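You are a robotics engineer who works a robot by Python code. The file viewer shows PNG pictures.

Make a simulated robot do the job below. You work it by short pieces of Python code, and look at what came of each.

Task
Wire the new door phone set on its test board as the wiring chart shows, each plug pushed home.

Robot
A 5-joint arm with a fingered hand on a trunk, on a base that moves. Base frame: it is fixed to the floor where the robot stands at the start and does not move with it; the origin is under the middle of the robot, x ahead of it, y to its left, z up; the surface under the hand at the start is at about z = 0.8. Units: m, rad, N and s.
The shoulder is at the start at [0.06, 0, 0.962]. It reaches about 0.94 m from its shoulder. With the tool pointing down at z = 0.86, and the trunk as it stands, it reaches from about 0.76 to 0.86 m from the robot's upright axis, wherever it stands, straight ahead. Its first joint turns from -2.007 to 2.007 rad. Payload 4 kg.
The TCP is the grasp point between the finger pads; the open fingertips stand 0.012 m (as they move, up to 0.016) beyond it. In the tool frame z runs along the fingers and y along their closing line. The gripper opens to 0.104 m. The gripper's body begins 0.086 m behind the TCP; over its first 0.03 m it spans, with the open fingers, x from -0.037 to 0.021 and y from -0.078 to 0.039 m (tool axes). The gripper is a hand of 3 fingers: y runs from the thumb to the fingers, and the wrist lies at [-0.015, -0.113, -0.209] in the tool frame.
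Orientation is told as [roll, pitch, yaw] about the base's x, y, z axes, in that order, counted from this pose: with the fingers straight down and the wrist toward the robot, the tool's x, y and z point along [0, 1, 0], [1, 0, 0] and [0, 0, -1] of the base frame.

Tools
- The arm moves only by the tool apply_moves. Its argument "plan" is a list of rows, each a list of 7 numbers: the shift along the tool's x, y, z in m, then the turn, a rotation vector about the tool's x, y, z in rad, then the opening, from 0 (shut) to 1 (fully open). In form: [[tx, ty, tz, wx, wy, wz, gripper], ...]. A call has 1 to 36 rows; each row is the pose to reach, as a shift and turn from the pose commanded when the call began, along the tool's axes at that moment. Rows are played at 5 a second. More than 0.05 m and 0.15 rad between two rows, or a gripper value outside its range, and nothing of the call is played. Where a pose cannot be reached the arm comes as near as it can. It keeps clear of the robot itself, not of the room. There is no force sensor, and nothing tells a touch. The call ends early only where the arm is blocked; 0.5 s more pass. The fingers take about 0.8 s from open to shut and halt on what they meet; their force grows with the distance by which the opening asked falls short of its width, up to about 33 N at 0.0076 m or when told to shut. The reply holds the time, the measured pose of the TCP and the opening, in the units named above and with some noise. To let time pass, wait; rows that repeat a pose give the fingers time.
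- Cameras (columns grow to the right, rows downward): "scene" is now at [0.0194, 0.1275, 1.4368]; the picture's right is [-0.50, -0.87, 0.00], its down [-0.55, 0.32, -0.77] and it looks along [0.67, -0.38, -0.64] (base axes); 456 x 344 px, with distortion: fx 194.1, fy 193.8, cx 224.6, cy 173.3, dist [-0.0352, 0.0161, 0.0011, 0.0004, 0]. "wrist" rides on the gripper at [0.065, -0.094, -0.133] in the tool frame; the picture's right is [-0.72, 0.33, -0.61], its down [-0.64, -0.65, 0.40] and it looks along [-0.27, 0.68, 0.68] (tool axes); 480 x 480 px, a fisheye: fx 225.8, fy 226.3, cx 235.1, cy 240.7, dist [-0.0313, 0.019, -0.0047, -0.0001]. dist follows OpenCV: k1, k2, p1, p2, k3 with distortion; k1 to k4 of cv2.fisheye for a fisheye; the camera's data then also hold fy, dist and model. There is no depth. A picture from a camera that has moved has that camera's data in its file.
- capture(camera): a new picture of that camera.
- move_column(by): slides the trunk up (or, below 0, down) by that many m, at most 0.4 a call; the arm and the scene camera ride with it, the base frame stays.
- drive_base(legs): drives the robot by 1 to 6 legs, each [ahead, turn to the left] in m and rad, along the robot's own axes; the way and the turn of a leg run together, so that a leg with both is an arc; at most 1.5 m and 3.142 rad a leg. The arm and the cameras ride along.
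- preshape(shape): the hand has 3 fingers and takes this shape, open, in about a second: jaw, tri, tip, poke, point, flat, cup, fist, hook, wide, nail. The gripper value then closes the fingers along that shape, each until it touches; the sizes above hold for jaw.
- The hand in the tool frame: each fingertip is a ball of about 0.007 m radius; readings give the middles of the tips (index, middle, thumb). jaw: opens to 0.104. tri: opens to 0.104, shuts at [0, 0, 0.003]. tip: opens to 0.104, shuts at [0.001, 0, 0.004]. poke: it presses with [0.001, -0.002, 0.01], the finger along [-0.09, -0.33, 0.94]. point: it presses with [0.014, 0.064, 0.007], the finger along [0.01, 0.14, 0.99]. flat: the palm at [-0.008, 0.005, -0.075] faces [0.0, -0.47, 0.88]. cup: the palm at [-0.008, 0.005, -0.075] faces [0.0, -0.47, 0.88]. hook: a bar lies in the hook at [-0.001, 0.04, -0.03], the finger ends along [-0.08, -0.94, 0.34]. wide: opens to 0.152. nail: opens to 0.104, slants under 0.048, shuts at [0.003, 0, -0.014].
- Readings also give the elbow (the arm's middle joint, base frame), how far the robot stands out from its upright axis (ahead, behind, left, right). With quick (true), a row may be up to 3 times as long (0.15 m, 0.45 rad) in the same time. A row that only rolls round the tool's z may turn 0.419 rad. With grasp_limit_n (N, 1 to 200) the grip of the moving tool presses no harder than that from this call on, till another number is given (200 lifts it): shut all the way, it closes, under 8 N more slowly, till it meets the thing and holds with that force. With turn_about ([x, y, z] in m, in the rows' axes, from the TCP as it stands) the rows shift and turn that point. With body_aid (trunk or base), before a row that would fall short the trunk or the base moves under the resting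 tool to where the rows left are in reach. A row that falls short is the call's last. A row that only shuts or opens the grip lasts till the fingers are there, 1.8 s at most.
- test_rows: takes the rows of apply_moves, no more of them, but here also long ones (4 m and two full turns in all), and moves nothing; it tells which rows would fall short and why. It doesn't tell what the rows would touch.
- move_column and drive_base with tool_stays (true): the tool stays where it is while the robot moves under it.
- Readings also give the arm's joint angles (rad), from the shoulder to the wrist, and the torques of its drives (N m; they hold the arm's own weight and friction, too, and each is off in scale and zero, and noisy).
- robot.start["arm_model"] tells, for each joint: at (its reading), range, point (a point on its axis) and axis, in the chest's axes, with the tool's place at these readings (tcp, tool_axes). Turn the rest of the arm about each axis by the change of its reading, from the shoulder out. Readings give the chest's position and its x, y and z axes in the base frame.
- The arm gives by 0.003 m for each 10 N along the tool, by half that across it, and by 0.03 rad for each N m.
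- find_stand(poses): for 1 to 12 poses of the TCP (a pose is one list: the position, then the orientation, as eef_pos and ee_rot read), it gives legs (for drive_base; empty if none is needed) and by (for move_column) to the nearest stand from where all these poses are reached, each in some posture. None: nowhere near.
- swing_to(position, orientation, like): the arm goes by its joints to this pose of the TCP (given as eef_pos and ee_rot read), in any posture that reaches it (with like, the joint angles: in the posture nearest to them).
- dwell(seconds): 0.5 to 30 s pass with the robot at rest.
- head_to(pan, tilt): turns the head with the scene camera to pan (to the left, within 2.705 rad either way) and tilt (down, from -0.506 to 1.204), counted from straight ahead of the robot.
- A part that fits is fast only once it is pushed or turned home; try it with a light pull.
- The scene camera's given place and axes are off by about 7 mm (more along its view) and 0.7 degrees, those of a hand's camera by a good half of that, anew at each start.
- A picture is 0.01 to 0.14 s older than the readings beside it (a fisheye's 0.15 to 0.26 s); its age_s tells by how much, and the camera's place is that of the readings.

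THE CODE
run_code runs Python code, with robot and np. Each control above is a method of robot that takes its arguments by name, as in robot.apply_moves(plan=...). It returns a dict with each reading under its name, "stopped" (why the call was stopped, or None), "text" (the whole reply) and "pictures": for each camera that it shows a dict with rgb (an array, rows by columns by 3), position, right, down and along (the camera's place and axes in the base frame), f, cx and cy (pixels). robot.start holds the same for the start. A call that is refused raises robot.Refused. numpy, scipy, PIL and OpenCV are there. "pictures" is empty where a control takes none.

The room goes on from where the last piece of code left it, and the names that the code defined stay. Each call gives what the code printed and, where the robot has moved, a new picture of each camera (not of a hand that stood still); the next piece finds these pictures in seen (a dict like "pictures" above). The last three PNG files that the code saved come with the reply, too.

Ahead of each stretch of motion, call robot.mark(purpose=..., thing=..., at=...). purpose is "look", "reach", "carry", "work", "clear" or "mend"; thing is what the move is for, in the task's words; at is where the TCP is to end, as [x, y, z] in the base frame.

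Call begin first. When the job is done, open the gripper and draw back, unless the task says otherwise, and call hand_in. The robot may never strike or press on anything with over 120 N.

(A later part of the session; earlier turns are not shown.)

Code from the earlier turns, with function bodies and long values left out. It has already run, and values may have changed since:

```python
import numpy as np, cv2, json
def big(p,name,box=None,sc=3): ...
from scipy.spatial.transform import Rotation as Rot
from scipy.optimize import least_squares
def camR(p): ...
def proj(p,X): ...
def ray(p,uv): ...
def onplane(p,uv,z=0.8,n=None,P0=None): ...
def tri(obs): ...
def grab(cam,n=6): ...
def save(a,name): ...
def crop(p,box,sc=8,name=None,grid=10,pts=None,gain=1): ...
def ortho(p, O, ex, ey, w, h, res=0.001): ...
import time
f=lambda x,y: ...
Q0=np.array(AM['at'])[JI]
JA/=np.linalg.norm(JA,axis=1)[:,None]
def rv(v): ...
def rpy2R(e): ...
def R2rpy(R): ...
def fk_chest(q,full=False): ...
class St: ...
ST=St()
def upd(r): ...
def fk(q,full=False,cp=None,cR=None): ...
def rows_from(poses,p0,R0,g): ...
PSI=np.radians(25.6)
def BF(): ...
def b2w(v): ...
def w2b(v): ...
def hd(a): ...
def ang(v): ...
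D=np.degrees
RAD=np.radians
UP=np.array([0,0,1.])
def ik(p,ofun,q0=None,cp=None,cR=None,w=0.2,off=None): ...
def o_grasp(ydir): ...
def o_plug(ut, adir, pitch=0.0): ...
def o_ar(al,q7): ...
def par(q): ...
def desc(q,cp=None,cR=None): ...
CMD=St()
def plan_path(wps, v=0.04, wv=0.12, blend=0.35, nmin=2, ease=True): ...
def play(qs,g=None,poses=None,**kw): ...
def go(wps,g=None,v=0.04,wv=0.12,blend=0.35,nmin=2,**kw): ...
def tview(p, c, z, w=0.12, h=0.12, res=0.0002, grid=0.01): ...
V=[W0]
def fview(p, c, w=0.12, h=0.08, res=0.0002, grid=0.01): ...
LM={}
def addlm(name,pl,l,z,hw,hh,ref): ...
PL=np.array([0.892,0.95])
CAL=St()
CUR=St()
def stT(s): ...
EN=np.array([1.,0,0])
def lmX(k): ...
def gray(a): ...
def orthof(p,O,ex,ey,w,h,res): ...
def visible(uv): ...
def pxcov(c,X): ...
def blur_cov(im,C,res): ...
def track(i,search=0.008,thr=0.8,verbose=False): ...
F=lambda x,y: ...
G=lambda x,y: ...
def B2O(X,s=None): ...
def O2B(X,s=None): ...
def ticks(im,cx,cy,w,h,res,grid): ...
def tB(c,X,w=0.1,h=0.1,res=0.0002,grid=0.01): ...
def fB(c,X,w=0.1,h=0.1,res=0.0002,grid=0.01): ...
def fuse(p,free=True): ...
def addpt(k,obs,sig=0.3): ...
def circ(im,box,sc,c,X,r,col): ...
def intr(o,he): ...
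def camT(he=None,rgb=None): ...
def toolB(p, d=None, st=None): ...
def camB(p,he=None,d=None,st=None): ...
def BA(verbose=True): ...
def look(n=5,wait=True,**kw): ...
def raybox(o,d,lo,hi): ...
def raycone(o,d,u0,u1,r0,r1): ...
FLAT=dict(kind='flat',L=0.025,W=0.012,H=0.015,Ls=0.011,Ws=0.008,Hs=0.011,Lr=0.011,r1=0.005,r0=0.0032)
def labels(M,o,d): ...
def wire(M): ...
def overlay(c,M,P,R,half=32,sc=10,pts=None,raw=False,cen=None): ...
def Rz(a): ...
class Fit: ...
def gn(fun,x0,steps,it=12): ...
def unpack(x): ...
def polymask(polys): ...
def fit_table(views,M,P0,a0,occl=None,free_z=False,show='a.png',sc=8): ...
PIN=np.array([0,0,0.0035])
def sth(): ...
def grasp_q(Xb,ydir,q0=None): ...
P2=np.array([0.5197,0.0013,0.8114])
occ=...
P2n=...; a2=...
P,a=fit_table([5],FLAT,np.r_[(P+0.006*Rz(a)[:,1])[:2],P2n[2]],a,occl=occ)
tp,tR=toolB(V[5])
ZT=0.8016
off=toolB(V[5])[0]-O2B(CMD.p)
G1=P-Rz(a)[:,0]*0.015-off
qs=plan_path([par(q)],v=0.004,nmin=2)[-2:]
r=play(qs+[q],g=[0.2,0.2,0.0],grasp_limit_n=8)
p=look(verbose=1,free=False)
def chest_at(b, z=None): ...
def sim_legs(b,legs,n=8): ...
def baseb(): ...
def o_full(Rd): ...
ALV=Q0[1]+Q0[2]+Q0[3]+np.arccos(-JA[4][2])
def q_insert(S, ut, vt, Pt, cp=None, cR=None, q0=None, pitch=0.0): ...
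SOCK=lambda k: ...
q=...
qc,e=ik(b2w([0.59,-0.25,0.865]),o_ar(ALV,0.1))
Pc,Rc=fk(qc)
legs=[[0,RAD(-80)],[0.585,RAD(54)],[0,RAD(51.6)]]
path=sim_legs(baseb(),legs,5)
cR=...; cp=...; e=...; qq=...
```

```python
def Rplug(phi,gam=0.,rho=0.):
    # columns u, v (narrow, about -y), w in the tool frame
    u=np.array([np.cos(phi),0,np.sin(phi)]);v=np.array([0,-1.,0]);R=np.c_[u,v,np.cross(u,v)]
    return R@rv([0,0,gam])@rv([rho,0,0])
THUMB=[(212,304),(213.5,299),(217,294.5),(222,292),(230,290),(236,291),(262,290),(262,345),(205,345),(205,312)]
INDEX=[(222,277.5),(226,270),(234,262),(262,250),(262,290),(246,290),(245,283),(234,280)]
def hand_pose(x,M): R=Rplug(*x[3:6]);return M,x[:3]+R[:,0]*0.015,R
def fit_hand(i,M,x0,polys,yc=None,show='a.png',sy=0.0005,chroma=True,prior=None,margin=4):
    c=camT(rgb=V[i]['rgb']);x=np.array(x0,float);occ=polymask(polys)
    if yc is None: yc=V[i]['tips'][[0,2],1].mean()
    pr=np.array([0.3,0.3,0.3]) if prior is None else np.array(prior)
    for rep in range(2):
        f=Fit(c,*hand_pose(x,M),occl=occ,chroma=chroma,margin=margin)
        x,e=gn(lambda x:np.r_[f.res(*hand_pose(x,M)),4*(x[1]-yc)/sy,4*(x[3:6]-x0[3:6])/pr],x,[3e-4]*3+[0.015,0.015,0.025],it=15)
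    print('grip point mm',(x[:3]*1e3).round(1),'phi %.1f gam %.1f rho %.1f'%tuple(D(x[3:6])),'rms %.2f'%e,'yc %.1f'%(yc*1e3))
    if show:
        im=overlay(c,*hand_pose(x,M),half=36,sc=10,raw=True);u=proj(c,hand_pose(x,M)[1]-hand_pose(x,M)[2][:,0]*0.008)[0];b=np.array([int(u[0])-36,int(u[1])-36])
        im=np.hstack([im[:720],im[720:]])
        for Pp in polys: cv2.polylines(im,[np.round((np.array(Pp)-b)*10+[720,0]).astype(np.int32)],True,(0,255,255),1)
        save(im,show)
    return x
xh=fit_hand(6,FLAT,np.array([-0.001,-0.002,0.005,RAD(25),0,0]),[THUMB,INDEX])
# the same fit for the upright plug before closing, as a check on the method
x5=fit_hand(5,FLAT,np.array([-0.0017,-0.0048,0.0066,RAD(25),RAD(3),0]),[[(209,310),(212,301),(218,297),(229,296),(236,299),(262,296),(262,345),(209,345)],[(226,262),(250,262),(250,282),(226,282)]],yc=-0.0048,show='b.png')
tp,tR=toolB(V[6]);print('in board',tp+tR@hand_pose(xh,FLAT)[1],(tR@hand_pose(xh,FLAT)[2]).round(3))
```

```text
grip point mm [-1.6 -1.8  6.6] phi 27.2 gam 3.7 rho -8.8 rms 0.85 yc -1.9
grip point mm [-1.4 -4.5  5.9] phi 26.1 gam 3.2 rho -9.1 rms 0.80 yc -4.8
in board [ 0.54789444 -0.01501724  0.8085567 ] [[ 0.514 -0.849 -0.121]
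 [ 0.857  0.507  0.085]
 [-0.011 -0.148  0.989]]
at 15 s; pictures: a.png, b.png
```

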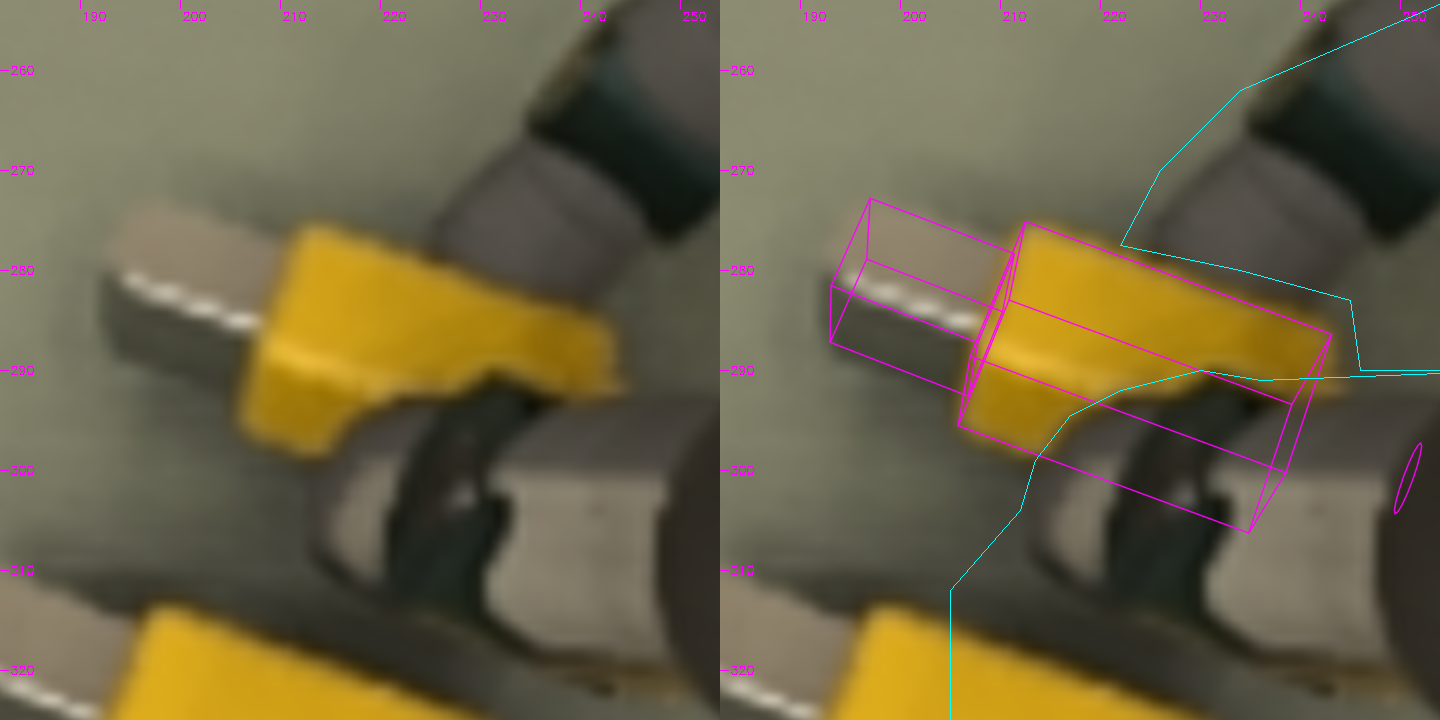

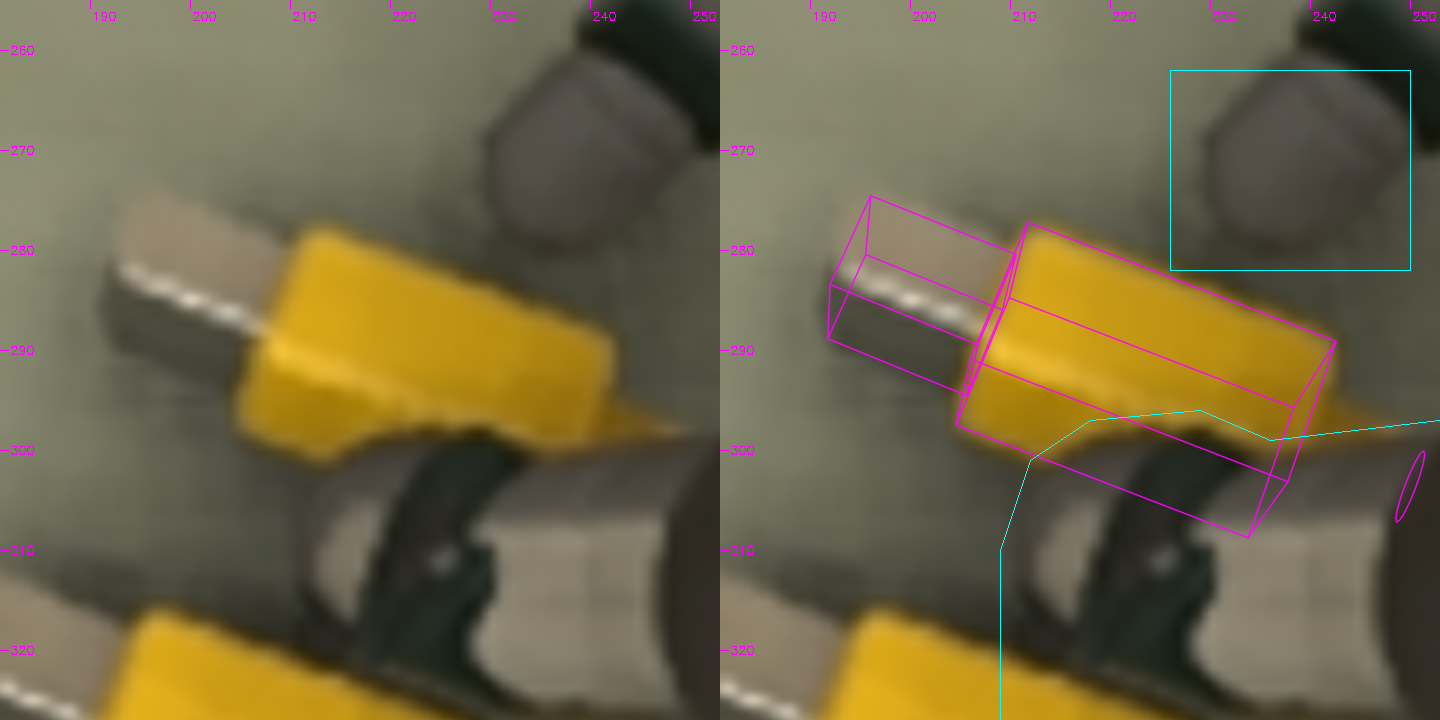

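```python
RSOCK=np.c_[EN,UP,np.cross(EN,UP)]   # u along the normal, narrow axis up (thumb side), in the board frame
def angles(Rt):
    s=least_squares(lambda x:Rot.from_matrix(Rplug(*x).T@Rt).as_rotvec(),[1.0,0,0]);return s.x
def required(k,b=None,gam=0.,q7=2.985,z=None):
    cp,cR=(None,None) if b is None else chest_at(b,z)
    Rs=stT(CUR.stand)[0].T@RSOCK;X=B2O(SOCK(k)-EN*0.015)
    q,e=ik(X,lambda R,q:[q[4]-q7,-(R.T@Rs)[1,0]-np.sin(gam)],[-0.5,1.0,1.0,0.2,q7-0.02],cp,cR,off=PIN)
    R=fk(q,cp=cp,cR=cR)[1];return angles(R.T@Rs),q,e,(cp,cR)
for b in[(0.11,-0.56,0),(0.11,-0.60,0),(0.11,-0.64,0),(0.11,-0.48,0),(0.11,-0.36,0)]:
    s=''
    for k in('street','phone','hP','hS'):
        an,q,e,_=required(k,b);s+=' %s %s el %.2f e%.3f;'%(k,D(an).round(0),q[2],e)
    print(b,s)
for g in(-4,0,4,8):
    an,q,e,(cp,cR)=required('hP',(0.11,-0.58,0),RAD(g));P_,R_=fk(q,cp=cp,cR=cR)
    print(D(an).round(1),'palm z',[(P_+R_@np.array(v))[2].round(3) for v in[(-0.011,0.041,-0.04),(-0.02,0.039,-0.09),(0.01,0.039,-0.09)]],desc(q,cp,cR))
```

```text
(0.11, -0.56, 0)  street [43. -5.  5.] el 0.30 e0.019; phone [49. -0.  9.] el 0.99 e0.000; hP [58. -0.  8.] el 1.44 e0.000; hS [61. -0.  8.] el 1.55 e0.000;
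(0.11, -0.6, 0)  street [41. -8.  2.] el 0.30 e0.037; phone [47. -0.  9.] el 0.78 e0.000; hP [55. -0.  8.] el 1.34 e0.000; hS [59. -0.  8.] el 1.47 e0.000;
(0.11, -0.64, 0)  street [ 40. -10.  -0.] el 0.30 e0.058; phone [45. -0.  9.] el 0.39 e0.000; hP [52. -0.  8.] el 1.22 e0.000; hS [56. -0.  8.] el 1.38 e0.000;
(0.11, -0.48, 0)  street [46.  0.  9.] el 0.67 e0.000; phone [54. -0.  8.] el 1.28 e0.000; hP [63. -0.  8.] el 1.59 e0.000; hS [67. -0.  7.] el 1.68 e0.000;
(0.11, -0.36, 0)  street [53. -0.  8.] el 1.23 e0.000; phone [62. -0.  8.] el 1.55 e0.000; hP [72. -0.  7.] el 1.75 e0.000; hS [77. -0.  7.] el 1.79 e0.000;
[56.7 -4.   6. ] palm z [np.float64(0.811), np.float64(0.812), np.float64(0.815)] q [-0.48  0.83  1.44 -0.06  2.98] tcp [ 0.868 -0.226  0.853] tilt 90.4 ytilt -82.8 ydir -56.7 wrist [ 0.676 -0.316  0.963] elbow [ 0.414 -0.453  1.163] cam [ 0.785 -0.343  0.954]
[56.2 -0.   8.1] palm z [np.float64(0.814), np.float64(0.819), np.float64(0.823)] q [-0.48  0.83  1.39  0.07  2.98] tcp [ 0.868 -0.226  0.853] tilt 56.2 ytilt -81.9 ydir -90.5 wrist [ 0.684 -0.311  0.98 ] elbow [ 0.414 -0.453  1.164] cam [ 0.792 -0.339  0.964]
[55.6  4.  10.3] palm z [np.float64(0.818), np.float64(0.827), np.float64(0.83)] q [-0.48  0.83  1.33  0.21  2.98] tcp [ 0.868 -0.226  0.853] tilt 34.6 ytilt -79.0 ydir -111.9 wrist [ 0.694 -0.306  0.996] elbow [ 0.415 -0.452  1.162] cam [ 0.8   -0.335  0.974]
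[54.8  8.  12.6] palm z [np.float64(0.822), np.float64(0.835), np.float64(0.838)] q [-0.48  0.85  1.26  0.35  2.98] tcp [ 0.868 -0.226  0.854] tilt 22.8 ytilt -75.1 ydir -123.4 wrist [ 0.705 -0.301  1.011] elbow [ 0.417 -0.451  1.158] cam [ 0.809 -0.33   0.983]
at 15 s; pictures: none, as the robot has not moved
```

```python
robot.mark(purpose='carry',thing='yellow lead, first plug',at=B2O(SOCK('hP')-EN*0.018).round(3).tolist())
s0=par(CMD.q);s0[:3]=CMD.p
s1=s0.copy();s1[2]+=0.04
qc,e=ik(b2w([0.595,-0.21,0.87]),o_ar(ALV,0.15))
r=go([s1,par(qc)],v=0.03,wv=0.11)
p=look(verbose=1);print(ST.r['fingertips'],ST.r['width'])
xh2=fit_hand(len(V)-1,FLAT,xh,[THUMB,INDEX])
legs=[[0,RAD(-79)],[0.545,RAD(55)],[0,RAD(49.6)]]
path=sim_legs(baseb(),legs,3);qq=qc;Pc,Rc=fk(qc)
for b in path:
    cp,cR=chest_at(b);qq,e=ik(Pc,o_full(Rc),qq,cp,cR);print(b[:2].round(3),round(D(b[2])),qq.round(2),round(e,4))
```

```text
t 17.6 tcp(b) [ 0.5948 -0.2112  0.8698]  meas-cmd mm [-0.2 -1.2 -0.2] mrad [0. 5. 0.] w 0.0069 chest z 0.9611
he [-1.6 -1.5  3.1  0.6  1.3  1.4  0.7 -0.2 -0.1 -0.6] +- [0.6 0.8 1.3 2.8 2.3 2.1] planes [0.8884 0.9471] [1.3 1.6] sock z 0.8504 stand 0 [ 0.   0.  11.5]
 v 7 8 rms 0.01 d [-0.3  0.3 -0.3 -1.   0.  -0.1]
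[[0.0007, 0.0092, 0.0049], [-0.0099, -0.0028, -0.0584], [0.0005, -0.013, 0.0034]] 0.0069
grip point mm [-1.8 -1.8  6.9] phi 25.4 gam 0.9 rho -8.2 rms 0.93 yc -1.9
[ 0.001 -0.   ] -26 [-0.08  0.74  1.17  1.23  0.15] 0.0
[ 0.001 -0.   ] -52 [-0.58  0.77  1.11  1.26  0.19] 0.0
[ 0.001 -0.   ] -78 [-1.07  0.85  0.97  1.32  0.22] 0.0
[ 0.001 -0.   ] -105 [-1.54  0.98  0.74  1.42  0.23] 0.0
[-0.016 -0.18 ] -86 [-1.5   0.84  0.99  1.31  0.51] 0.0
[ 0.025 -0.356] -68 [-1.48  0.72  1.21  1.22  0.8 ] 0.0
[ 0.119 -0.511] -50 [-1.47  0.6   1.41  1.14  1.11] 0.0
[ 0.119 -0.511] -33 [-1.17  0.55  1.49  1.1   1.11] 0.0
[ 0.119 -0.511] -16 [-0.86  0.51  1.56  1.08  1.09] 0.0
[ 0.119 -0.511] 0 [-0.55  0.48  1.6   1.06  1.06] 0.0
at 18 s; pictures: scene, wrist, a.png
```

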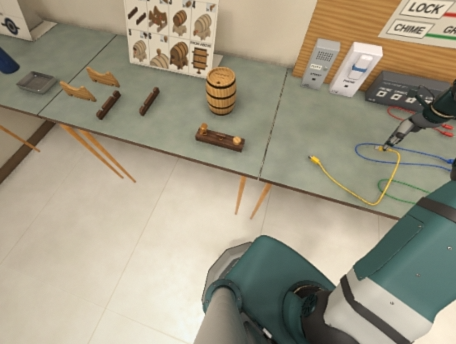

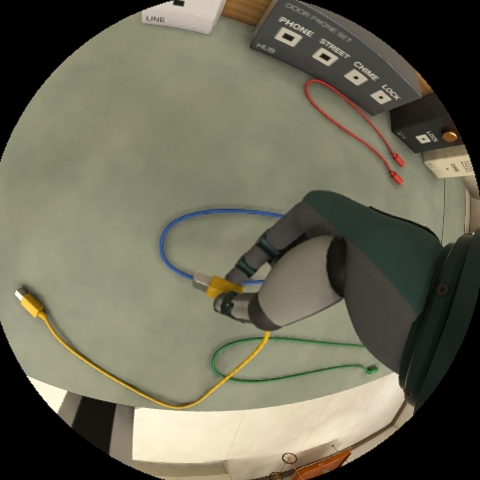

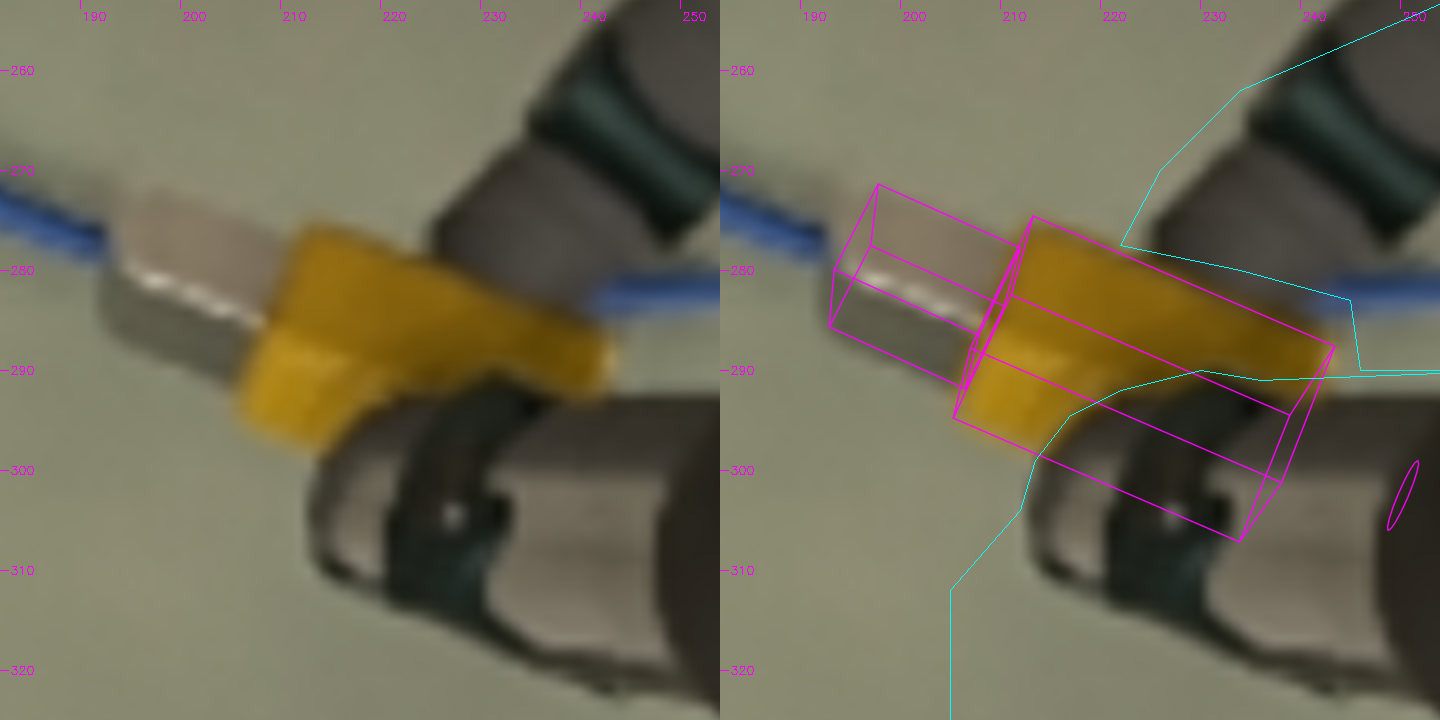

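```python
c=camB(V[7]);save(fB(c,[PL[0],-0.31,0.853],0.25,0.06,0.00017),'a.png')
crop(V[7],(265,15,410,120),10,'b.png')
save(tB(c,[0.66,-0.3,ZT+0.002],1.0,0.62,0.0008,0.05),'c.png')
```

```text
at 18 s; pictures: a.png, b.png, c.png
```

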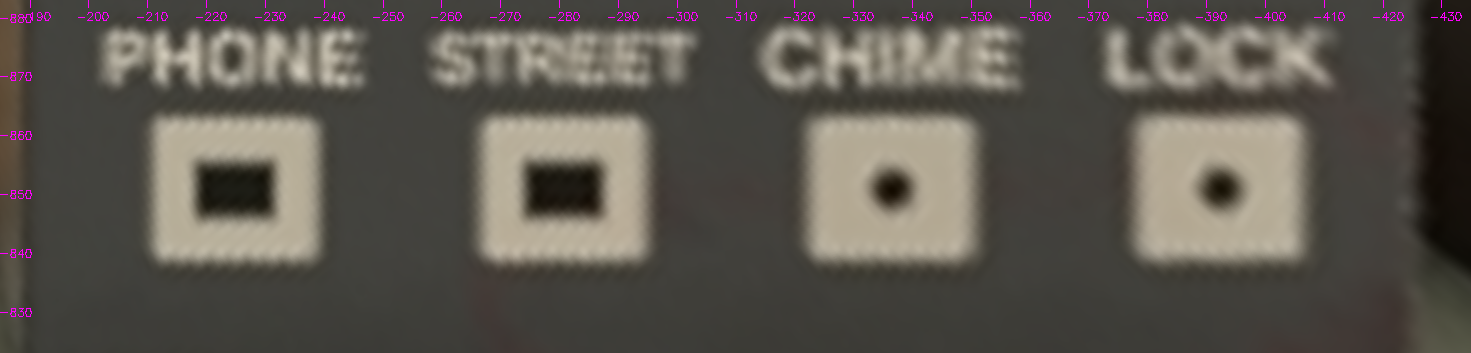

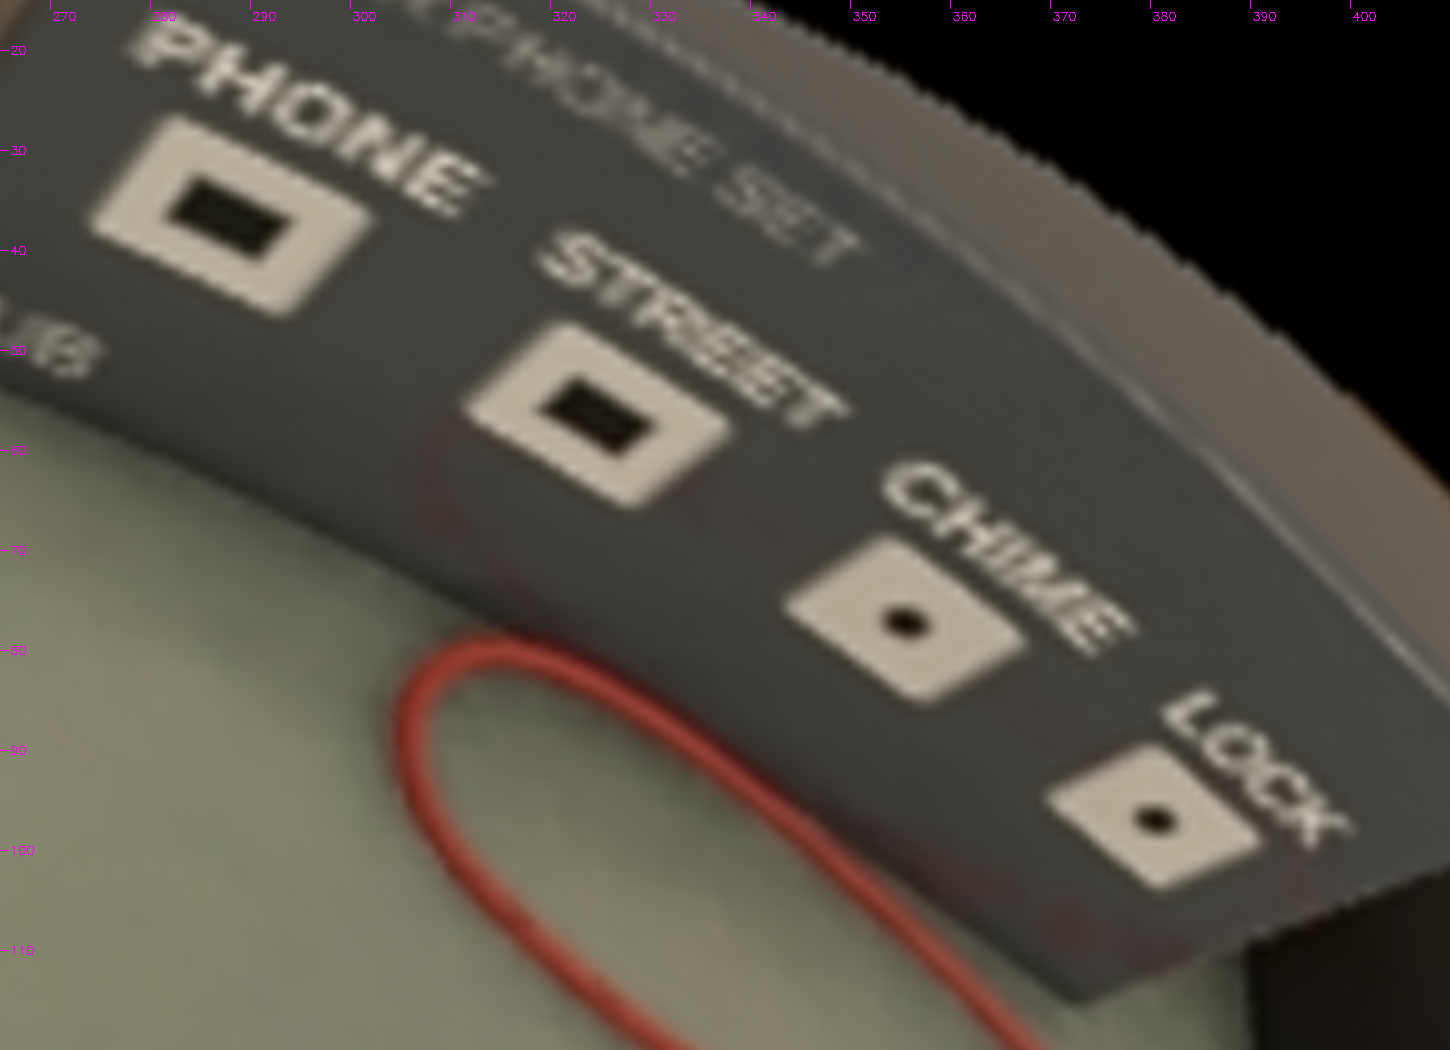

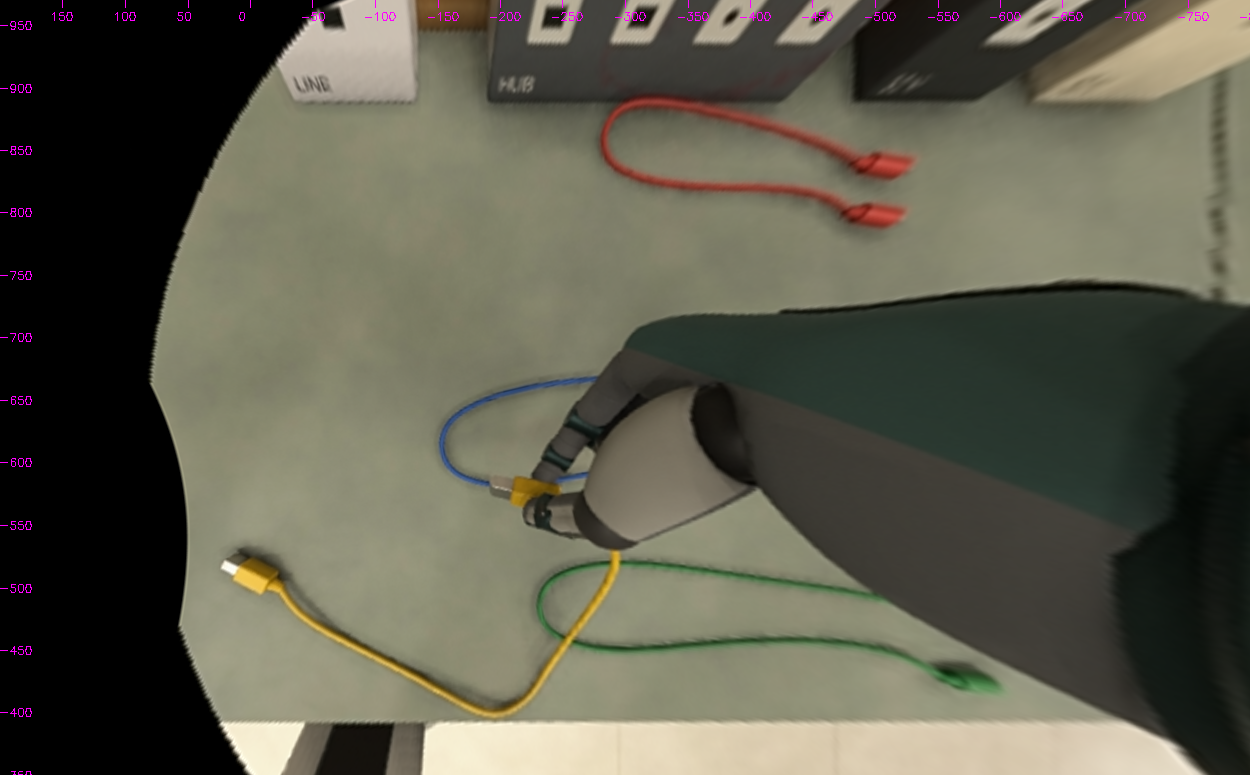

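```python
legs=[[0,float(RAD(-80.5))],[0.551,float(RAD(55))],[0,float(RAD(51))]]
print(sim_legs(baseb(),legs,1)[-1])
r=upd(robot.drive_base(legs=legs,tool_stays=True));print(r['text'])
print(baseb(),w2b(ST.p),w2b(ST.p-CMD.p),Rot.from_matrix(ST.R@CMD.R.T).as_rotvec())
p_,R_=fk(ST.q);print(p_-ST.p,Rot.from_matrix(R_@ST.R.T).as_rotvec())
```

```text
[ 0.10627964 -0.5195521  -0.00074533]
t: 48.1
eef_pos: [0.6518, 0.051, 0.8691]
ee_rot: [-0.001, 0.646, -0.119]
width: 0.0068
shape: tip
fingertips: [[0.0006, 0.0101, 0.0044], [-0.0085, -0.0026, -0.059], [0.0005, -0.013, 0.0034]]
joint angles: [-0.543, 0.499, 0.0, 1.573, 0.0, 1.072, 1.073]
joint torques: [-0.97, -10.91, 0.58, -10.45, 0.11, -0.06, 0.11]
elbow: [0.4961, -0.2366, 1.2407]
trunk travel left (down, up): [-0.475, 0.515]
robot x, y, heading: [0.3283, -0.4205, 0.415]
stands out: [0.567, 0.286, 0.376, 0.326]
chest position: [0.327, -0.421, 0.9614]
chest axes: [[0.9154, 0.4025, -0.0001], [-0.4025, 0.9154, -0.0001], [0.0001, 0.0001, 1.0]]
head pan, tilt: [0.752, 1.101]
cut short: leg 2
[ 0.11437956 -0.52107433 -0.03180429] [ 0.60985081 -0.23564003  0.8691    ] [ 0.01485082 -0.02564003 -0.0009    ] [-0.00076107  0.00030128 -0.05199178]
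[-0.00170843 -0.0007212  -0.00055954] [-0.00104258  0.00101091  0.00255225]
at 48 s; pictures: scene, wrist
```

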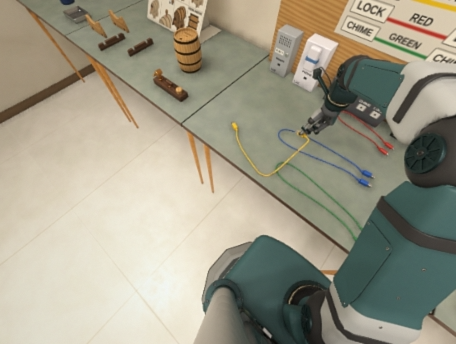

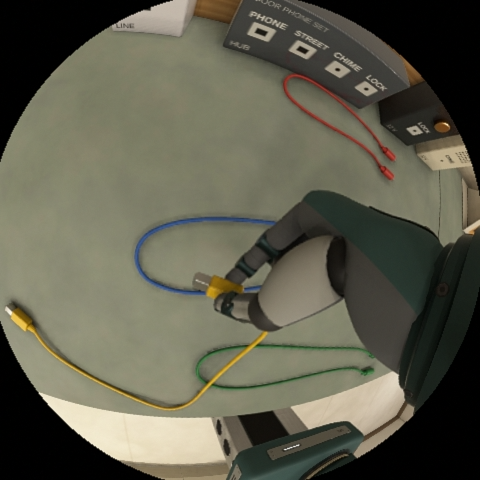

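```python
def resync():
    CMD.p=ST.p.copy();CMD.q,_=ik(ST.p,o_full(ST.R),ST.q);CMD.R=fk(CMD.q)[1]
def new_stand():
    s=max(CAL.stand)+1;CAL.stand[s]=CAL.stand[CUR.stand].copy();CUR.stand=s;resync()
new_stand();p=look(search=0.02,verbose=2)
def sd_rbox(X,c,h,r):
    q=np.abs(X-c)-(h-r);return np.linalg.norm(np.maximum(q,0),axis=1)+np.minimum(q.max(1),0)-r
def sd_rcyl(X,u0,u1,r0,r1,r):
    t=np.clip((X[:,0]-u0)/(u1-u0),0,1);q=np.c_[np.hypot(X[:,1],X[:,2])-(r0+(r1-r0)*t-r),np.abs(X[:,0]-(u0+u1)/2)-((u1-u0)/2-r)]
    return np.linalg.norm(np.maximum(q,0),axis=1)+np.minimum(q.max(1),0)-r
def sdfs(M,X):
    if M['kind']=='flat':
        b=sd_rbox(X,np.array([-M['L']/2,0,0]),np.array([M['L'],M['W'],M['H']])/2,M['rb'])
        s=sd_rbox(X,np.array([M['Ls']/2-0.002,0,0]),np.array([M['Ls']+0.004,M['Ws'],M['Hs']])/2,M['rs'])
    else:
        b=sd_rcyl(X,-M['L'],0,M['W']/2,M['W']/2,M['rb']);s=sd_rcyl(X,-0.004,M['Ls'],M['Ws']/2,M['Ws']/2,M['rs'])
    return np.c_[b,s,sd_rcyl(X,-M['L']-M['Lr'],-M['L']+0.001,M['r0'],M['r1'],0.0003)]
def trace(M,o,d):
    lo=np.array([-M['L']-M['Lr']-0.001,-M['W']/2-.001,-M.get('H',M['W'])/2-.001]);hi=np.array([M['Ls']+0.001,-lo[1],-lo[2]])
    t,_=raybox(o,d,lo,hi);idx=np.where(np.isfinite(t))[0];t=t[idx];dd=d[idx];act=np.arange(len(idx));hit=np.zeros(len(idx),bool);t0=t.copy()
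    for it in range(40):
        s=sdfs(M,o+dd[act]*t[act,None]).min(1);t[act]+=s;h=s<2e-5;hit[act[h]]=True;act=act[~h&(t[act]<t0[act]+0.06)]
        if not len(act):break
    X=o+dd[hit]*t[hit,None];S=sdfs(M,X);part=S.argmin(1);s0=S.min(1)
    N=np.c_[tuple(sdfs(M,X+e*2e-5).min(1)-s0 for e in np.eye(3))];N/=np.linalg.norm(N,axis=1)[:,None]+1e-12
    return idx[hit],part,N,X
def layers(s,M,P,R):
    idx,part,N,X=trace(M,R.T@(s.c['position']-P),s.rays@R);A=np.zeros((len(s.rays),14),np.float32);A[:,0]=1;A[idx,0]=0
    for k in(0,1):
        m=part==k;n=N[m]
        if M['kind']=='flat': f=np.c_[n**2,np.abs(n[:,1]*n[:,2]),n[:,2]**2*X[m,0]*50,n[:,1]**2*X[m,0]*50]
        else: f=np.c_[n[:,0]**2,1-n[:,0]**2,n[:,1],n[:,2],n[:,1]*n[:,2],(1-n[:,0]**2)*X[m,0]*50]
        A[idx[m],1+6*k:7+6*k]=f
    A[idx[part==2],13]=1
    A=A.reshape(s.sh[0]*s.ss,s.sh[1]*s.ss,-1)
    return np.stack([cv2.resize(cv2.GaussianBlur(np.ascontiguousarray(A[...,k]),(0,0),s.blur*s.ss),s.sh[::-1],interpolation=cv2.INTER_AREA) for k in range(14)],-1)
Fit.layers=layers
FLAT.update(rb=0.0015,rs=0.001)
keys=['L','W','H','Ls','Ws','Hs','r1','rb','rs']
def unpack(x): return dict(FLAT,**dict(zip(keys,x[4:]))),x[:3],Rz(x[3])
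x=np.r_[P2n,a2,[FLAT[k] for k in keys]];vs=(0,3,5,6,7)
occ={5:polymask([[(209,310),(262,296),(262,331),(232,329),(212,320)]]),6:polymask([[(209,305),(262,296),(262,326),(232,323),(212,314)]])}
t0=time.time()
for rep in range(2):
    fits=[Fit(camB(V[i]),*unpack(x),occl=occ.get(i),chroma=True,margin=3) for i in vs]
    x,e=gn(lambda x:np.concatenate([f.res(*unpack(x)) for f in fits]),x,[3e-4]*3+[0.02]+[4e-4]*7+[3e-4]*2,it=6)
print(time.time()-t0,x[:3].round(4),D(x[3]).round(1),dict(zip(keys,(x[4:]*1e3).round(1).tolist())),e)
xm=x
save(np.hstack([overlay(camB(V[i]),*unpack(x),sc=8,raw=True) for i in(3,6,7)]),'a.png')
```

```text
he [-1.7 -1.6  3.2  0.2  1.5  1.7  0.6 -0.3 -0.2 -0.7] +- [0.6 0.8 1.3 2.8 2.2 2. ] planes [0.8884 0.9472] [1.3 1.6] sock z 0.8503 stand 1 [-0.3  0.9 10.6]
 v 7 8 rms 0.01 d [-0.3  0.3 -0.2 -0.6  0.2 -0.2]
 v 8 7 rms 0.01 d [-0.   0.  -0.1 -0.8 -0.1  0. ]
145.14266180992126 [0.5208 0.0027 0.8103] 59.9 {'L': 27.4, 'W': 12.4, 'H': 13.2, 'Ls': 13.6, 'Ws': 12.6, 'Hs': 13.5, 'r1': 3.7, 'rb': 1.8, 'rs': 2.1} 1.4238571934761104
at 49 s; pictures: scene, wrist, a.png
```

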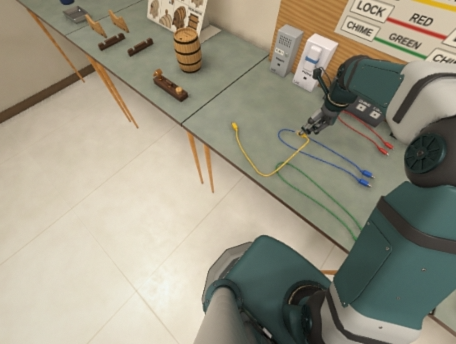

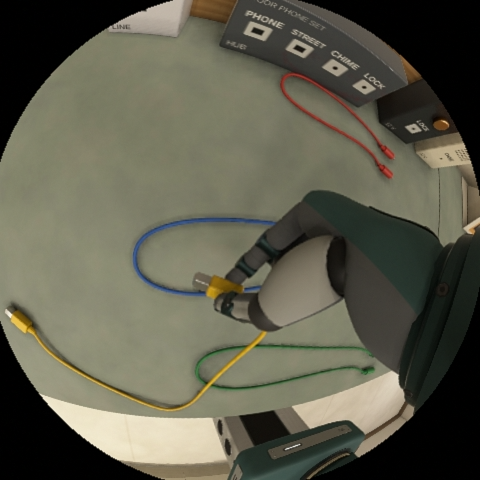

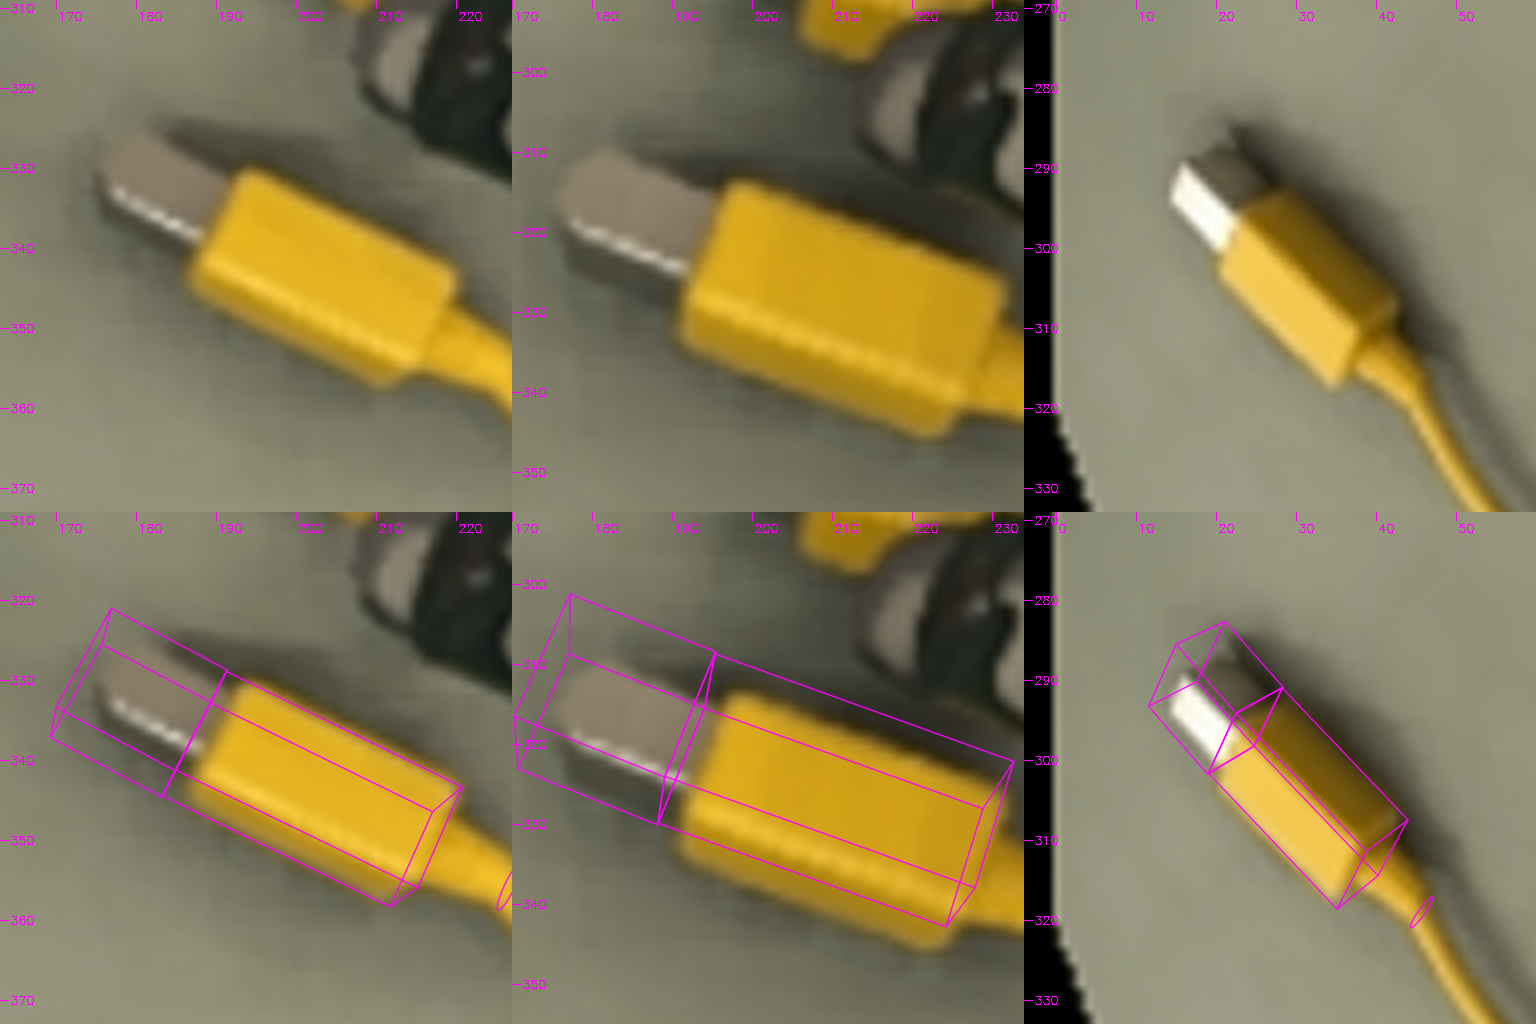

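```python
def _nb():
    N=list(np.eye(3))
    for i,j in((0,1),(0,2),(1,2)):
        for a in((22.5,45,67.5) if i==1 else (45,)):
            for sg in(1,-1):
                n=np.zeros(3);n[i]=np.cos(RAD(a));n[j]=sg*np.sin(RAD(a));N.append(n)
    return np.array(N)
NB=_nb()
NC=np.array([[1,0,0]]+[[0,np.cos(a),np.sin(a)] for a in np.arange(12)*np.pi/12]+[[.7071,.7071*np.cos(a),.7071*np.sin(a)] for a in np.arange(12)*np.pi/6])
def poly(o,d,c,N,h):
    dn=d@N.T;on=N@(o-c);inv=1/np.where(np.abs(dn)<1e-9,1e-9,dn);a=-on*inv;b=np.abs(h*inv);tn=a-b;k=tn.argmax(1);ar=np.arange(len(d));t=tn[ar,k]
    hit=t<(a+b).min(1);return np.where(hit,t,np.inf),-N[k]*np.sign(dn[ar,k])[:,None]
def trace(M,o,d):
    lo=np.array([-M['L']-M['Lr']-0.001,-M['W']/2-.001,-M.get('H',M['W'])/2-.001]);hi=np.array([M['Ls']+0.001,-lo[1],-lo[2]])
    t,_=raybox(o,d,lo,hi);idx=np.where(np.isfinite(t))[0];dd=d[idx];out=[]
    for c,hs,r in((-M['L']/2,np.array([M['L'],M['W'],M.get('H',0)])/2,M['rb']),(M['Ls']/2-0.002,np.array([M['Ls']+0.004,M['Ws'],M.get('Hs',0)])/2,M['rs'])):
        if M['kind']=='flat': N=NB;h=np.abs(N)@(hs-r)+r
        else: N=NC;h=np.abs(N[:,0])*(hs[0]-r)+np.hypot(N[:,1],N[:,2])*(hs[1]-r)+r
        out.append(poly(o,dd,np.array([c,0,0]),N,h))
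    tr,_=raycone(o,dd,-M['L']-M['Lr'],-M['L']+1e-4,M['r0'],M['r1'])
    T=np.c_[out[0][0],out[1][0],tr];part=T.argmin(1);t=T.min(1);hit=np.isfinite(t)
    N=np.where((part==0)[:,None],out[0][1],out[1][1])
    return idx[hit],part[hit],N[hit],o+dd[hit]*t[hit,None]
def layers(s,M,P,R):
    idx,part,N,X=trace(M,R.T@(s.c['position']-P),s.rays@R);A=np.zeros((len(s.rays),14),np.float32);A[:,0]=1;A[idx,0]=0
    for k in(0,1):
        m=part==k;n=N[m]
        if M['kind']=='flat': f=np.c_[n**2,np.abs(n[:,1]*n[:,2]),n[:,2]**2*X[m,0]*50,n[:,1]**2*X[m,0]*50]
        else: f=np.c_[n[:,0]**2,1-n[:,0]**2,n[:,1],n[:,2],n[:,1]*n[:,2],(1-n[:,0]**2)*X[m,0]*50]
        A[idx[m],1+6*k:7+6*k]=f
    A[idx[part==2],13]=1
    A=A.reshape(s.sh[0],s.ss,s.sh[1],s.ss,-1).mean((1,3))
    return cv2.GaussianBlur(A,(0,0),s.blur)
Fit.layers=layers
keys=['L','W','H','Ls','Ws','Hs','r1','rb','rs'];vs=(3,5,6,7,8)
def up(dm,x): M=dict(FLAT,**dict(zip(keys,dm)));return M,np.array([x[0],x[1],ZT+M['H']/2]),Rz(x[2])
dm=np.array([FLAT[k] for k in keys]);xs={i:np.r_[P2n[:2]+(0.002*Rz(a2)[:2,1] if i>5 else 0),a2] for i in vs};t0=time.time()
for rep in range(3):
    fits={i:Fit(camB(V[i]),*up(dm,xs[i]),occl=occ.get(i),chroma=True,margin=3,blur=0.9) for i in vs}
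    for i in vs: xs[i],e=gn(lambda x:fits[i].res(*up(dm,x)),xs[i],[4e-4,4e-4,0.02],it=6)
    if rep==0: continue
    z,e=gn(lambda z:np.concatenate([fits[i].res(*up(z[:9],xs[i]+np.r_[z[9:11]@Rz(a2)[:2,:2].T,0])) for i in vs]),np.r_[dm,0,0],[4e-4]*7+[3e-4]*4,it=6);dm=z[:9]
    for i in vs: xs[i]=xs[i]+np.r_[z[9:11]@Rz(a2)[:2,:2].T,0]
    print(round(time.time()-t0),dict(zip(keys,(dm*1e3).round(1).tolist())),round(e,2),{i:np.r_[x[:2]*1e3,D(x[2])].round(1).tolist() for i,x in xs.items()})
save(np.hstack([overlay(camB(V[i]),*up(dm,xs[i]),sc=8,raw=True) for i in(3,6,7)]),'a.png')
```

```text
23 {'L': 26.0, 'W': 13.0, 'H': 16.1, 'Ls': 12.6, 'Ws': 7.9, 'Hs': 12.5, 'r1': 4.0, 'rb': 3.6, 'rs': 0.9} 0.48 {3: [520.6, 0.9, 59.5], 5: [520.3, 0.7, 59.6], 6: [517.8, 2.0, 59.0], 7: [519.9, 2.1, 60.0], 8: [519.7, 2.2, 62.2]}
46 {'L': 26.1, 'W': 13.2, 'H': 15.7, 'Ls': 12.6, 'Ws': 7.9, 'Hs': 11.9, 'r1': 4.0, 'rb': 3.7, 'rs': 1.0} 0.47 {3: [520.6, 0.8, 59.3], 5: [520.4, 0.7, 59.5], 6: [517.9, 1.9, 58.9], 7: [519.6, 2.6, 60.9], 8: [519.5, 2.6, 62.5]}
at 49 s; pictures: a.png
```

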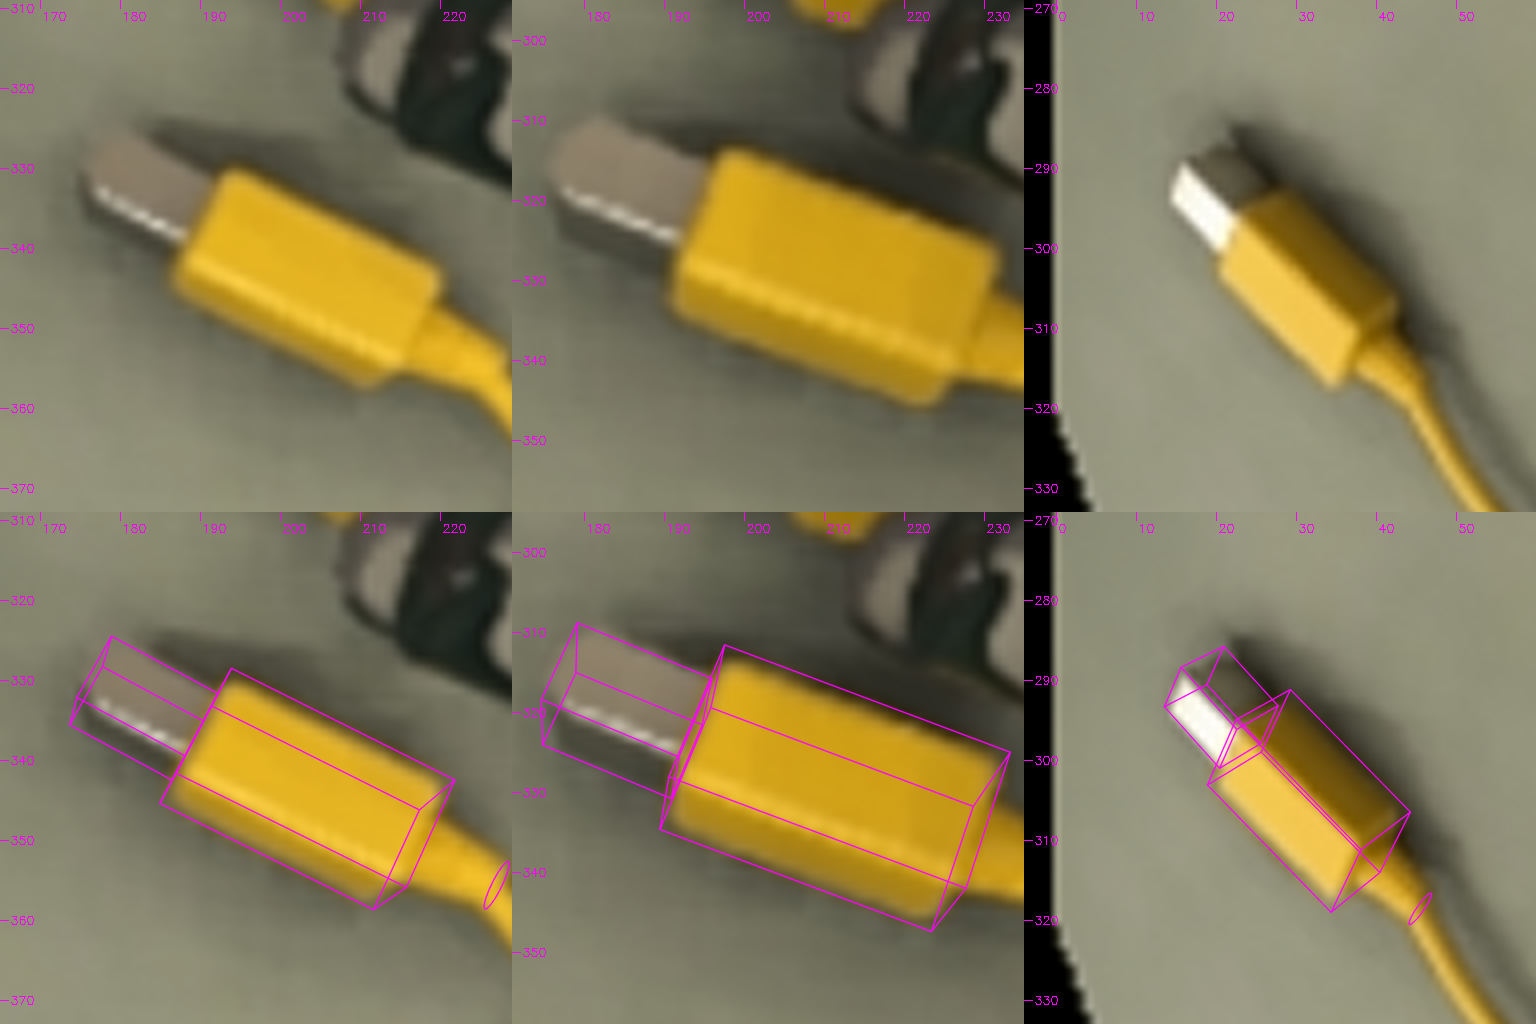

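```python
FLAT.update(L=0.025,W=0.012,H=0.0152,Ls=0.012,Ws=0.008,Hs=0.012,rb=0.0012,rs=0.001,r1=0.004)
def layers(s,M,P,R):
    idx,part,N,X=trace(M,R.T@(s.c['position']-P),s.rays@R);A=np.zeros((len(s.rays),14),np.float32);A[:,0]=1;A[idx,0]=0
    vd=R.T@(s.c['position']-P);vd/=np.linalg.norm(vd)
    for k in(0,1):
        m=part==k;n=N[m]
        if M['kind']=='flat':
            inner=(n[:,1]*vd[1]>0)&(n[:,2]*vd[2]>0)
            f=np.c_[n**2,np.abs(n[:,1]*n[:,2])*inner,n[:,2]**2*X[m,0]*50,n[:,1]**2*X[m,0]*50]
        else: f=np.c_[n[:,0]**2,1-n[:,0]**2,n[:,1]*vd[2]-n[:,2]*vd[1],0*n[:,0],0*n[:,0],(1-n[:,0]**2)*X[m,0]*50]
        A[idx[m],1+6*k:7+6*k]=f
    A[idx[part==2],13]=1
    A=A.reshape(s.sh[0],s.ss,s.sh[1],s.ss,-1).mean((1,3))
    return cv2.GaussianBlur(A,(0,0),s.blur)
Fit.layers=layers
Fit.__init__.__defaults__=(None,3,3,0.9,False)
x5=fit_hand(5,FLAT,np.array([-0.0017,-0.0048,0.0066,RAD(25),RAD(3),0]),[[(209,310),(212,301),(218,297),(229,296),(236,299),(262,296),(262,345),(209,345)],[(226,262),(250,262),(250,282),(226,282)]],yc=-0.0048,show='b.png',margin=3)
for i in(6,7,8): xh=fit_hand(i,FLAT,np.array([-0.001,-0.002,0.006,RAD(25),0,0]),[THUMB,INDEX],margin=3)
```

```text
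grip point mm [-0.9 -4.9  4.6] phi 26.1 gam 3.8 rho -4.7 rms 0.46 yc -4.8
grip point mm [-1.3 -2.   5.4] phi 27.6 gam 4.6 rho -3.6 rms 0.47 yc -1.9
grip point mm [-1.3 -2.   5.8] phi 24.7 gam 3.5 rho -2.9 rms 0.62 yc -1.9
grip point mm [-1.8 -1.3  6.4] phi 27.6 gam 2.5 rho 1.4 rms 0.75 yc -1.4
at 49 s; pictures: b.png, a.png
```

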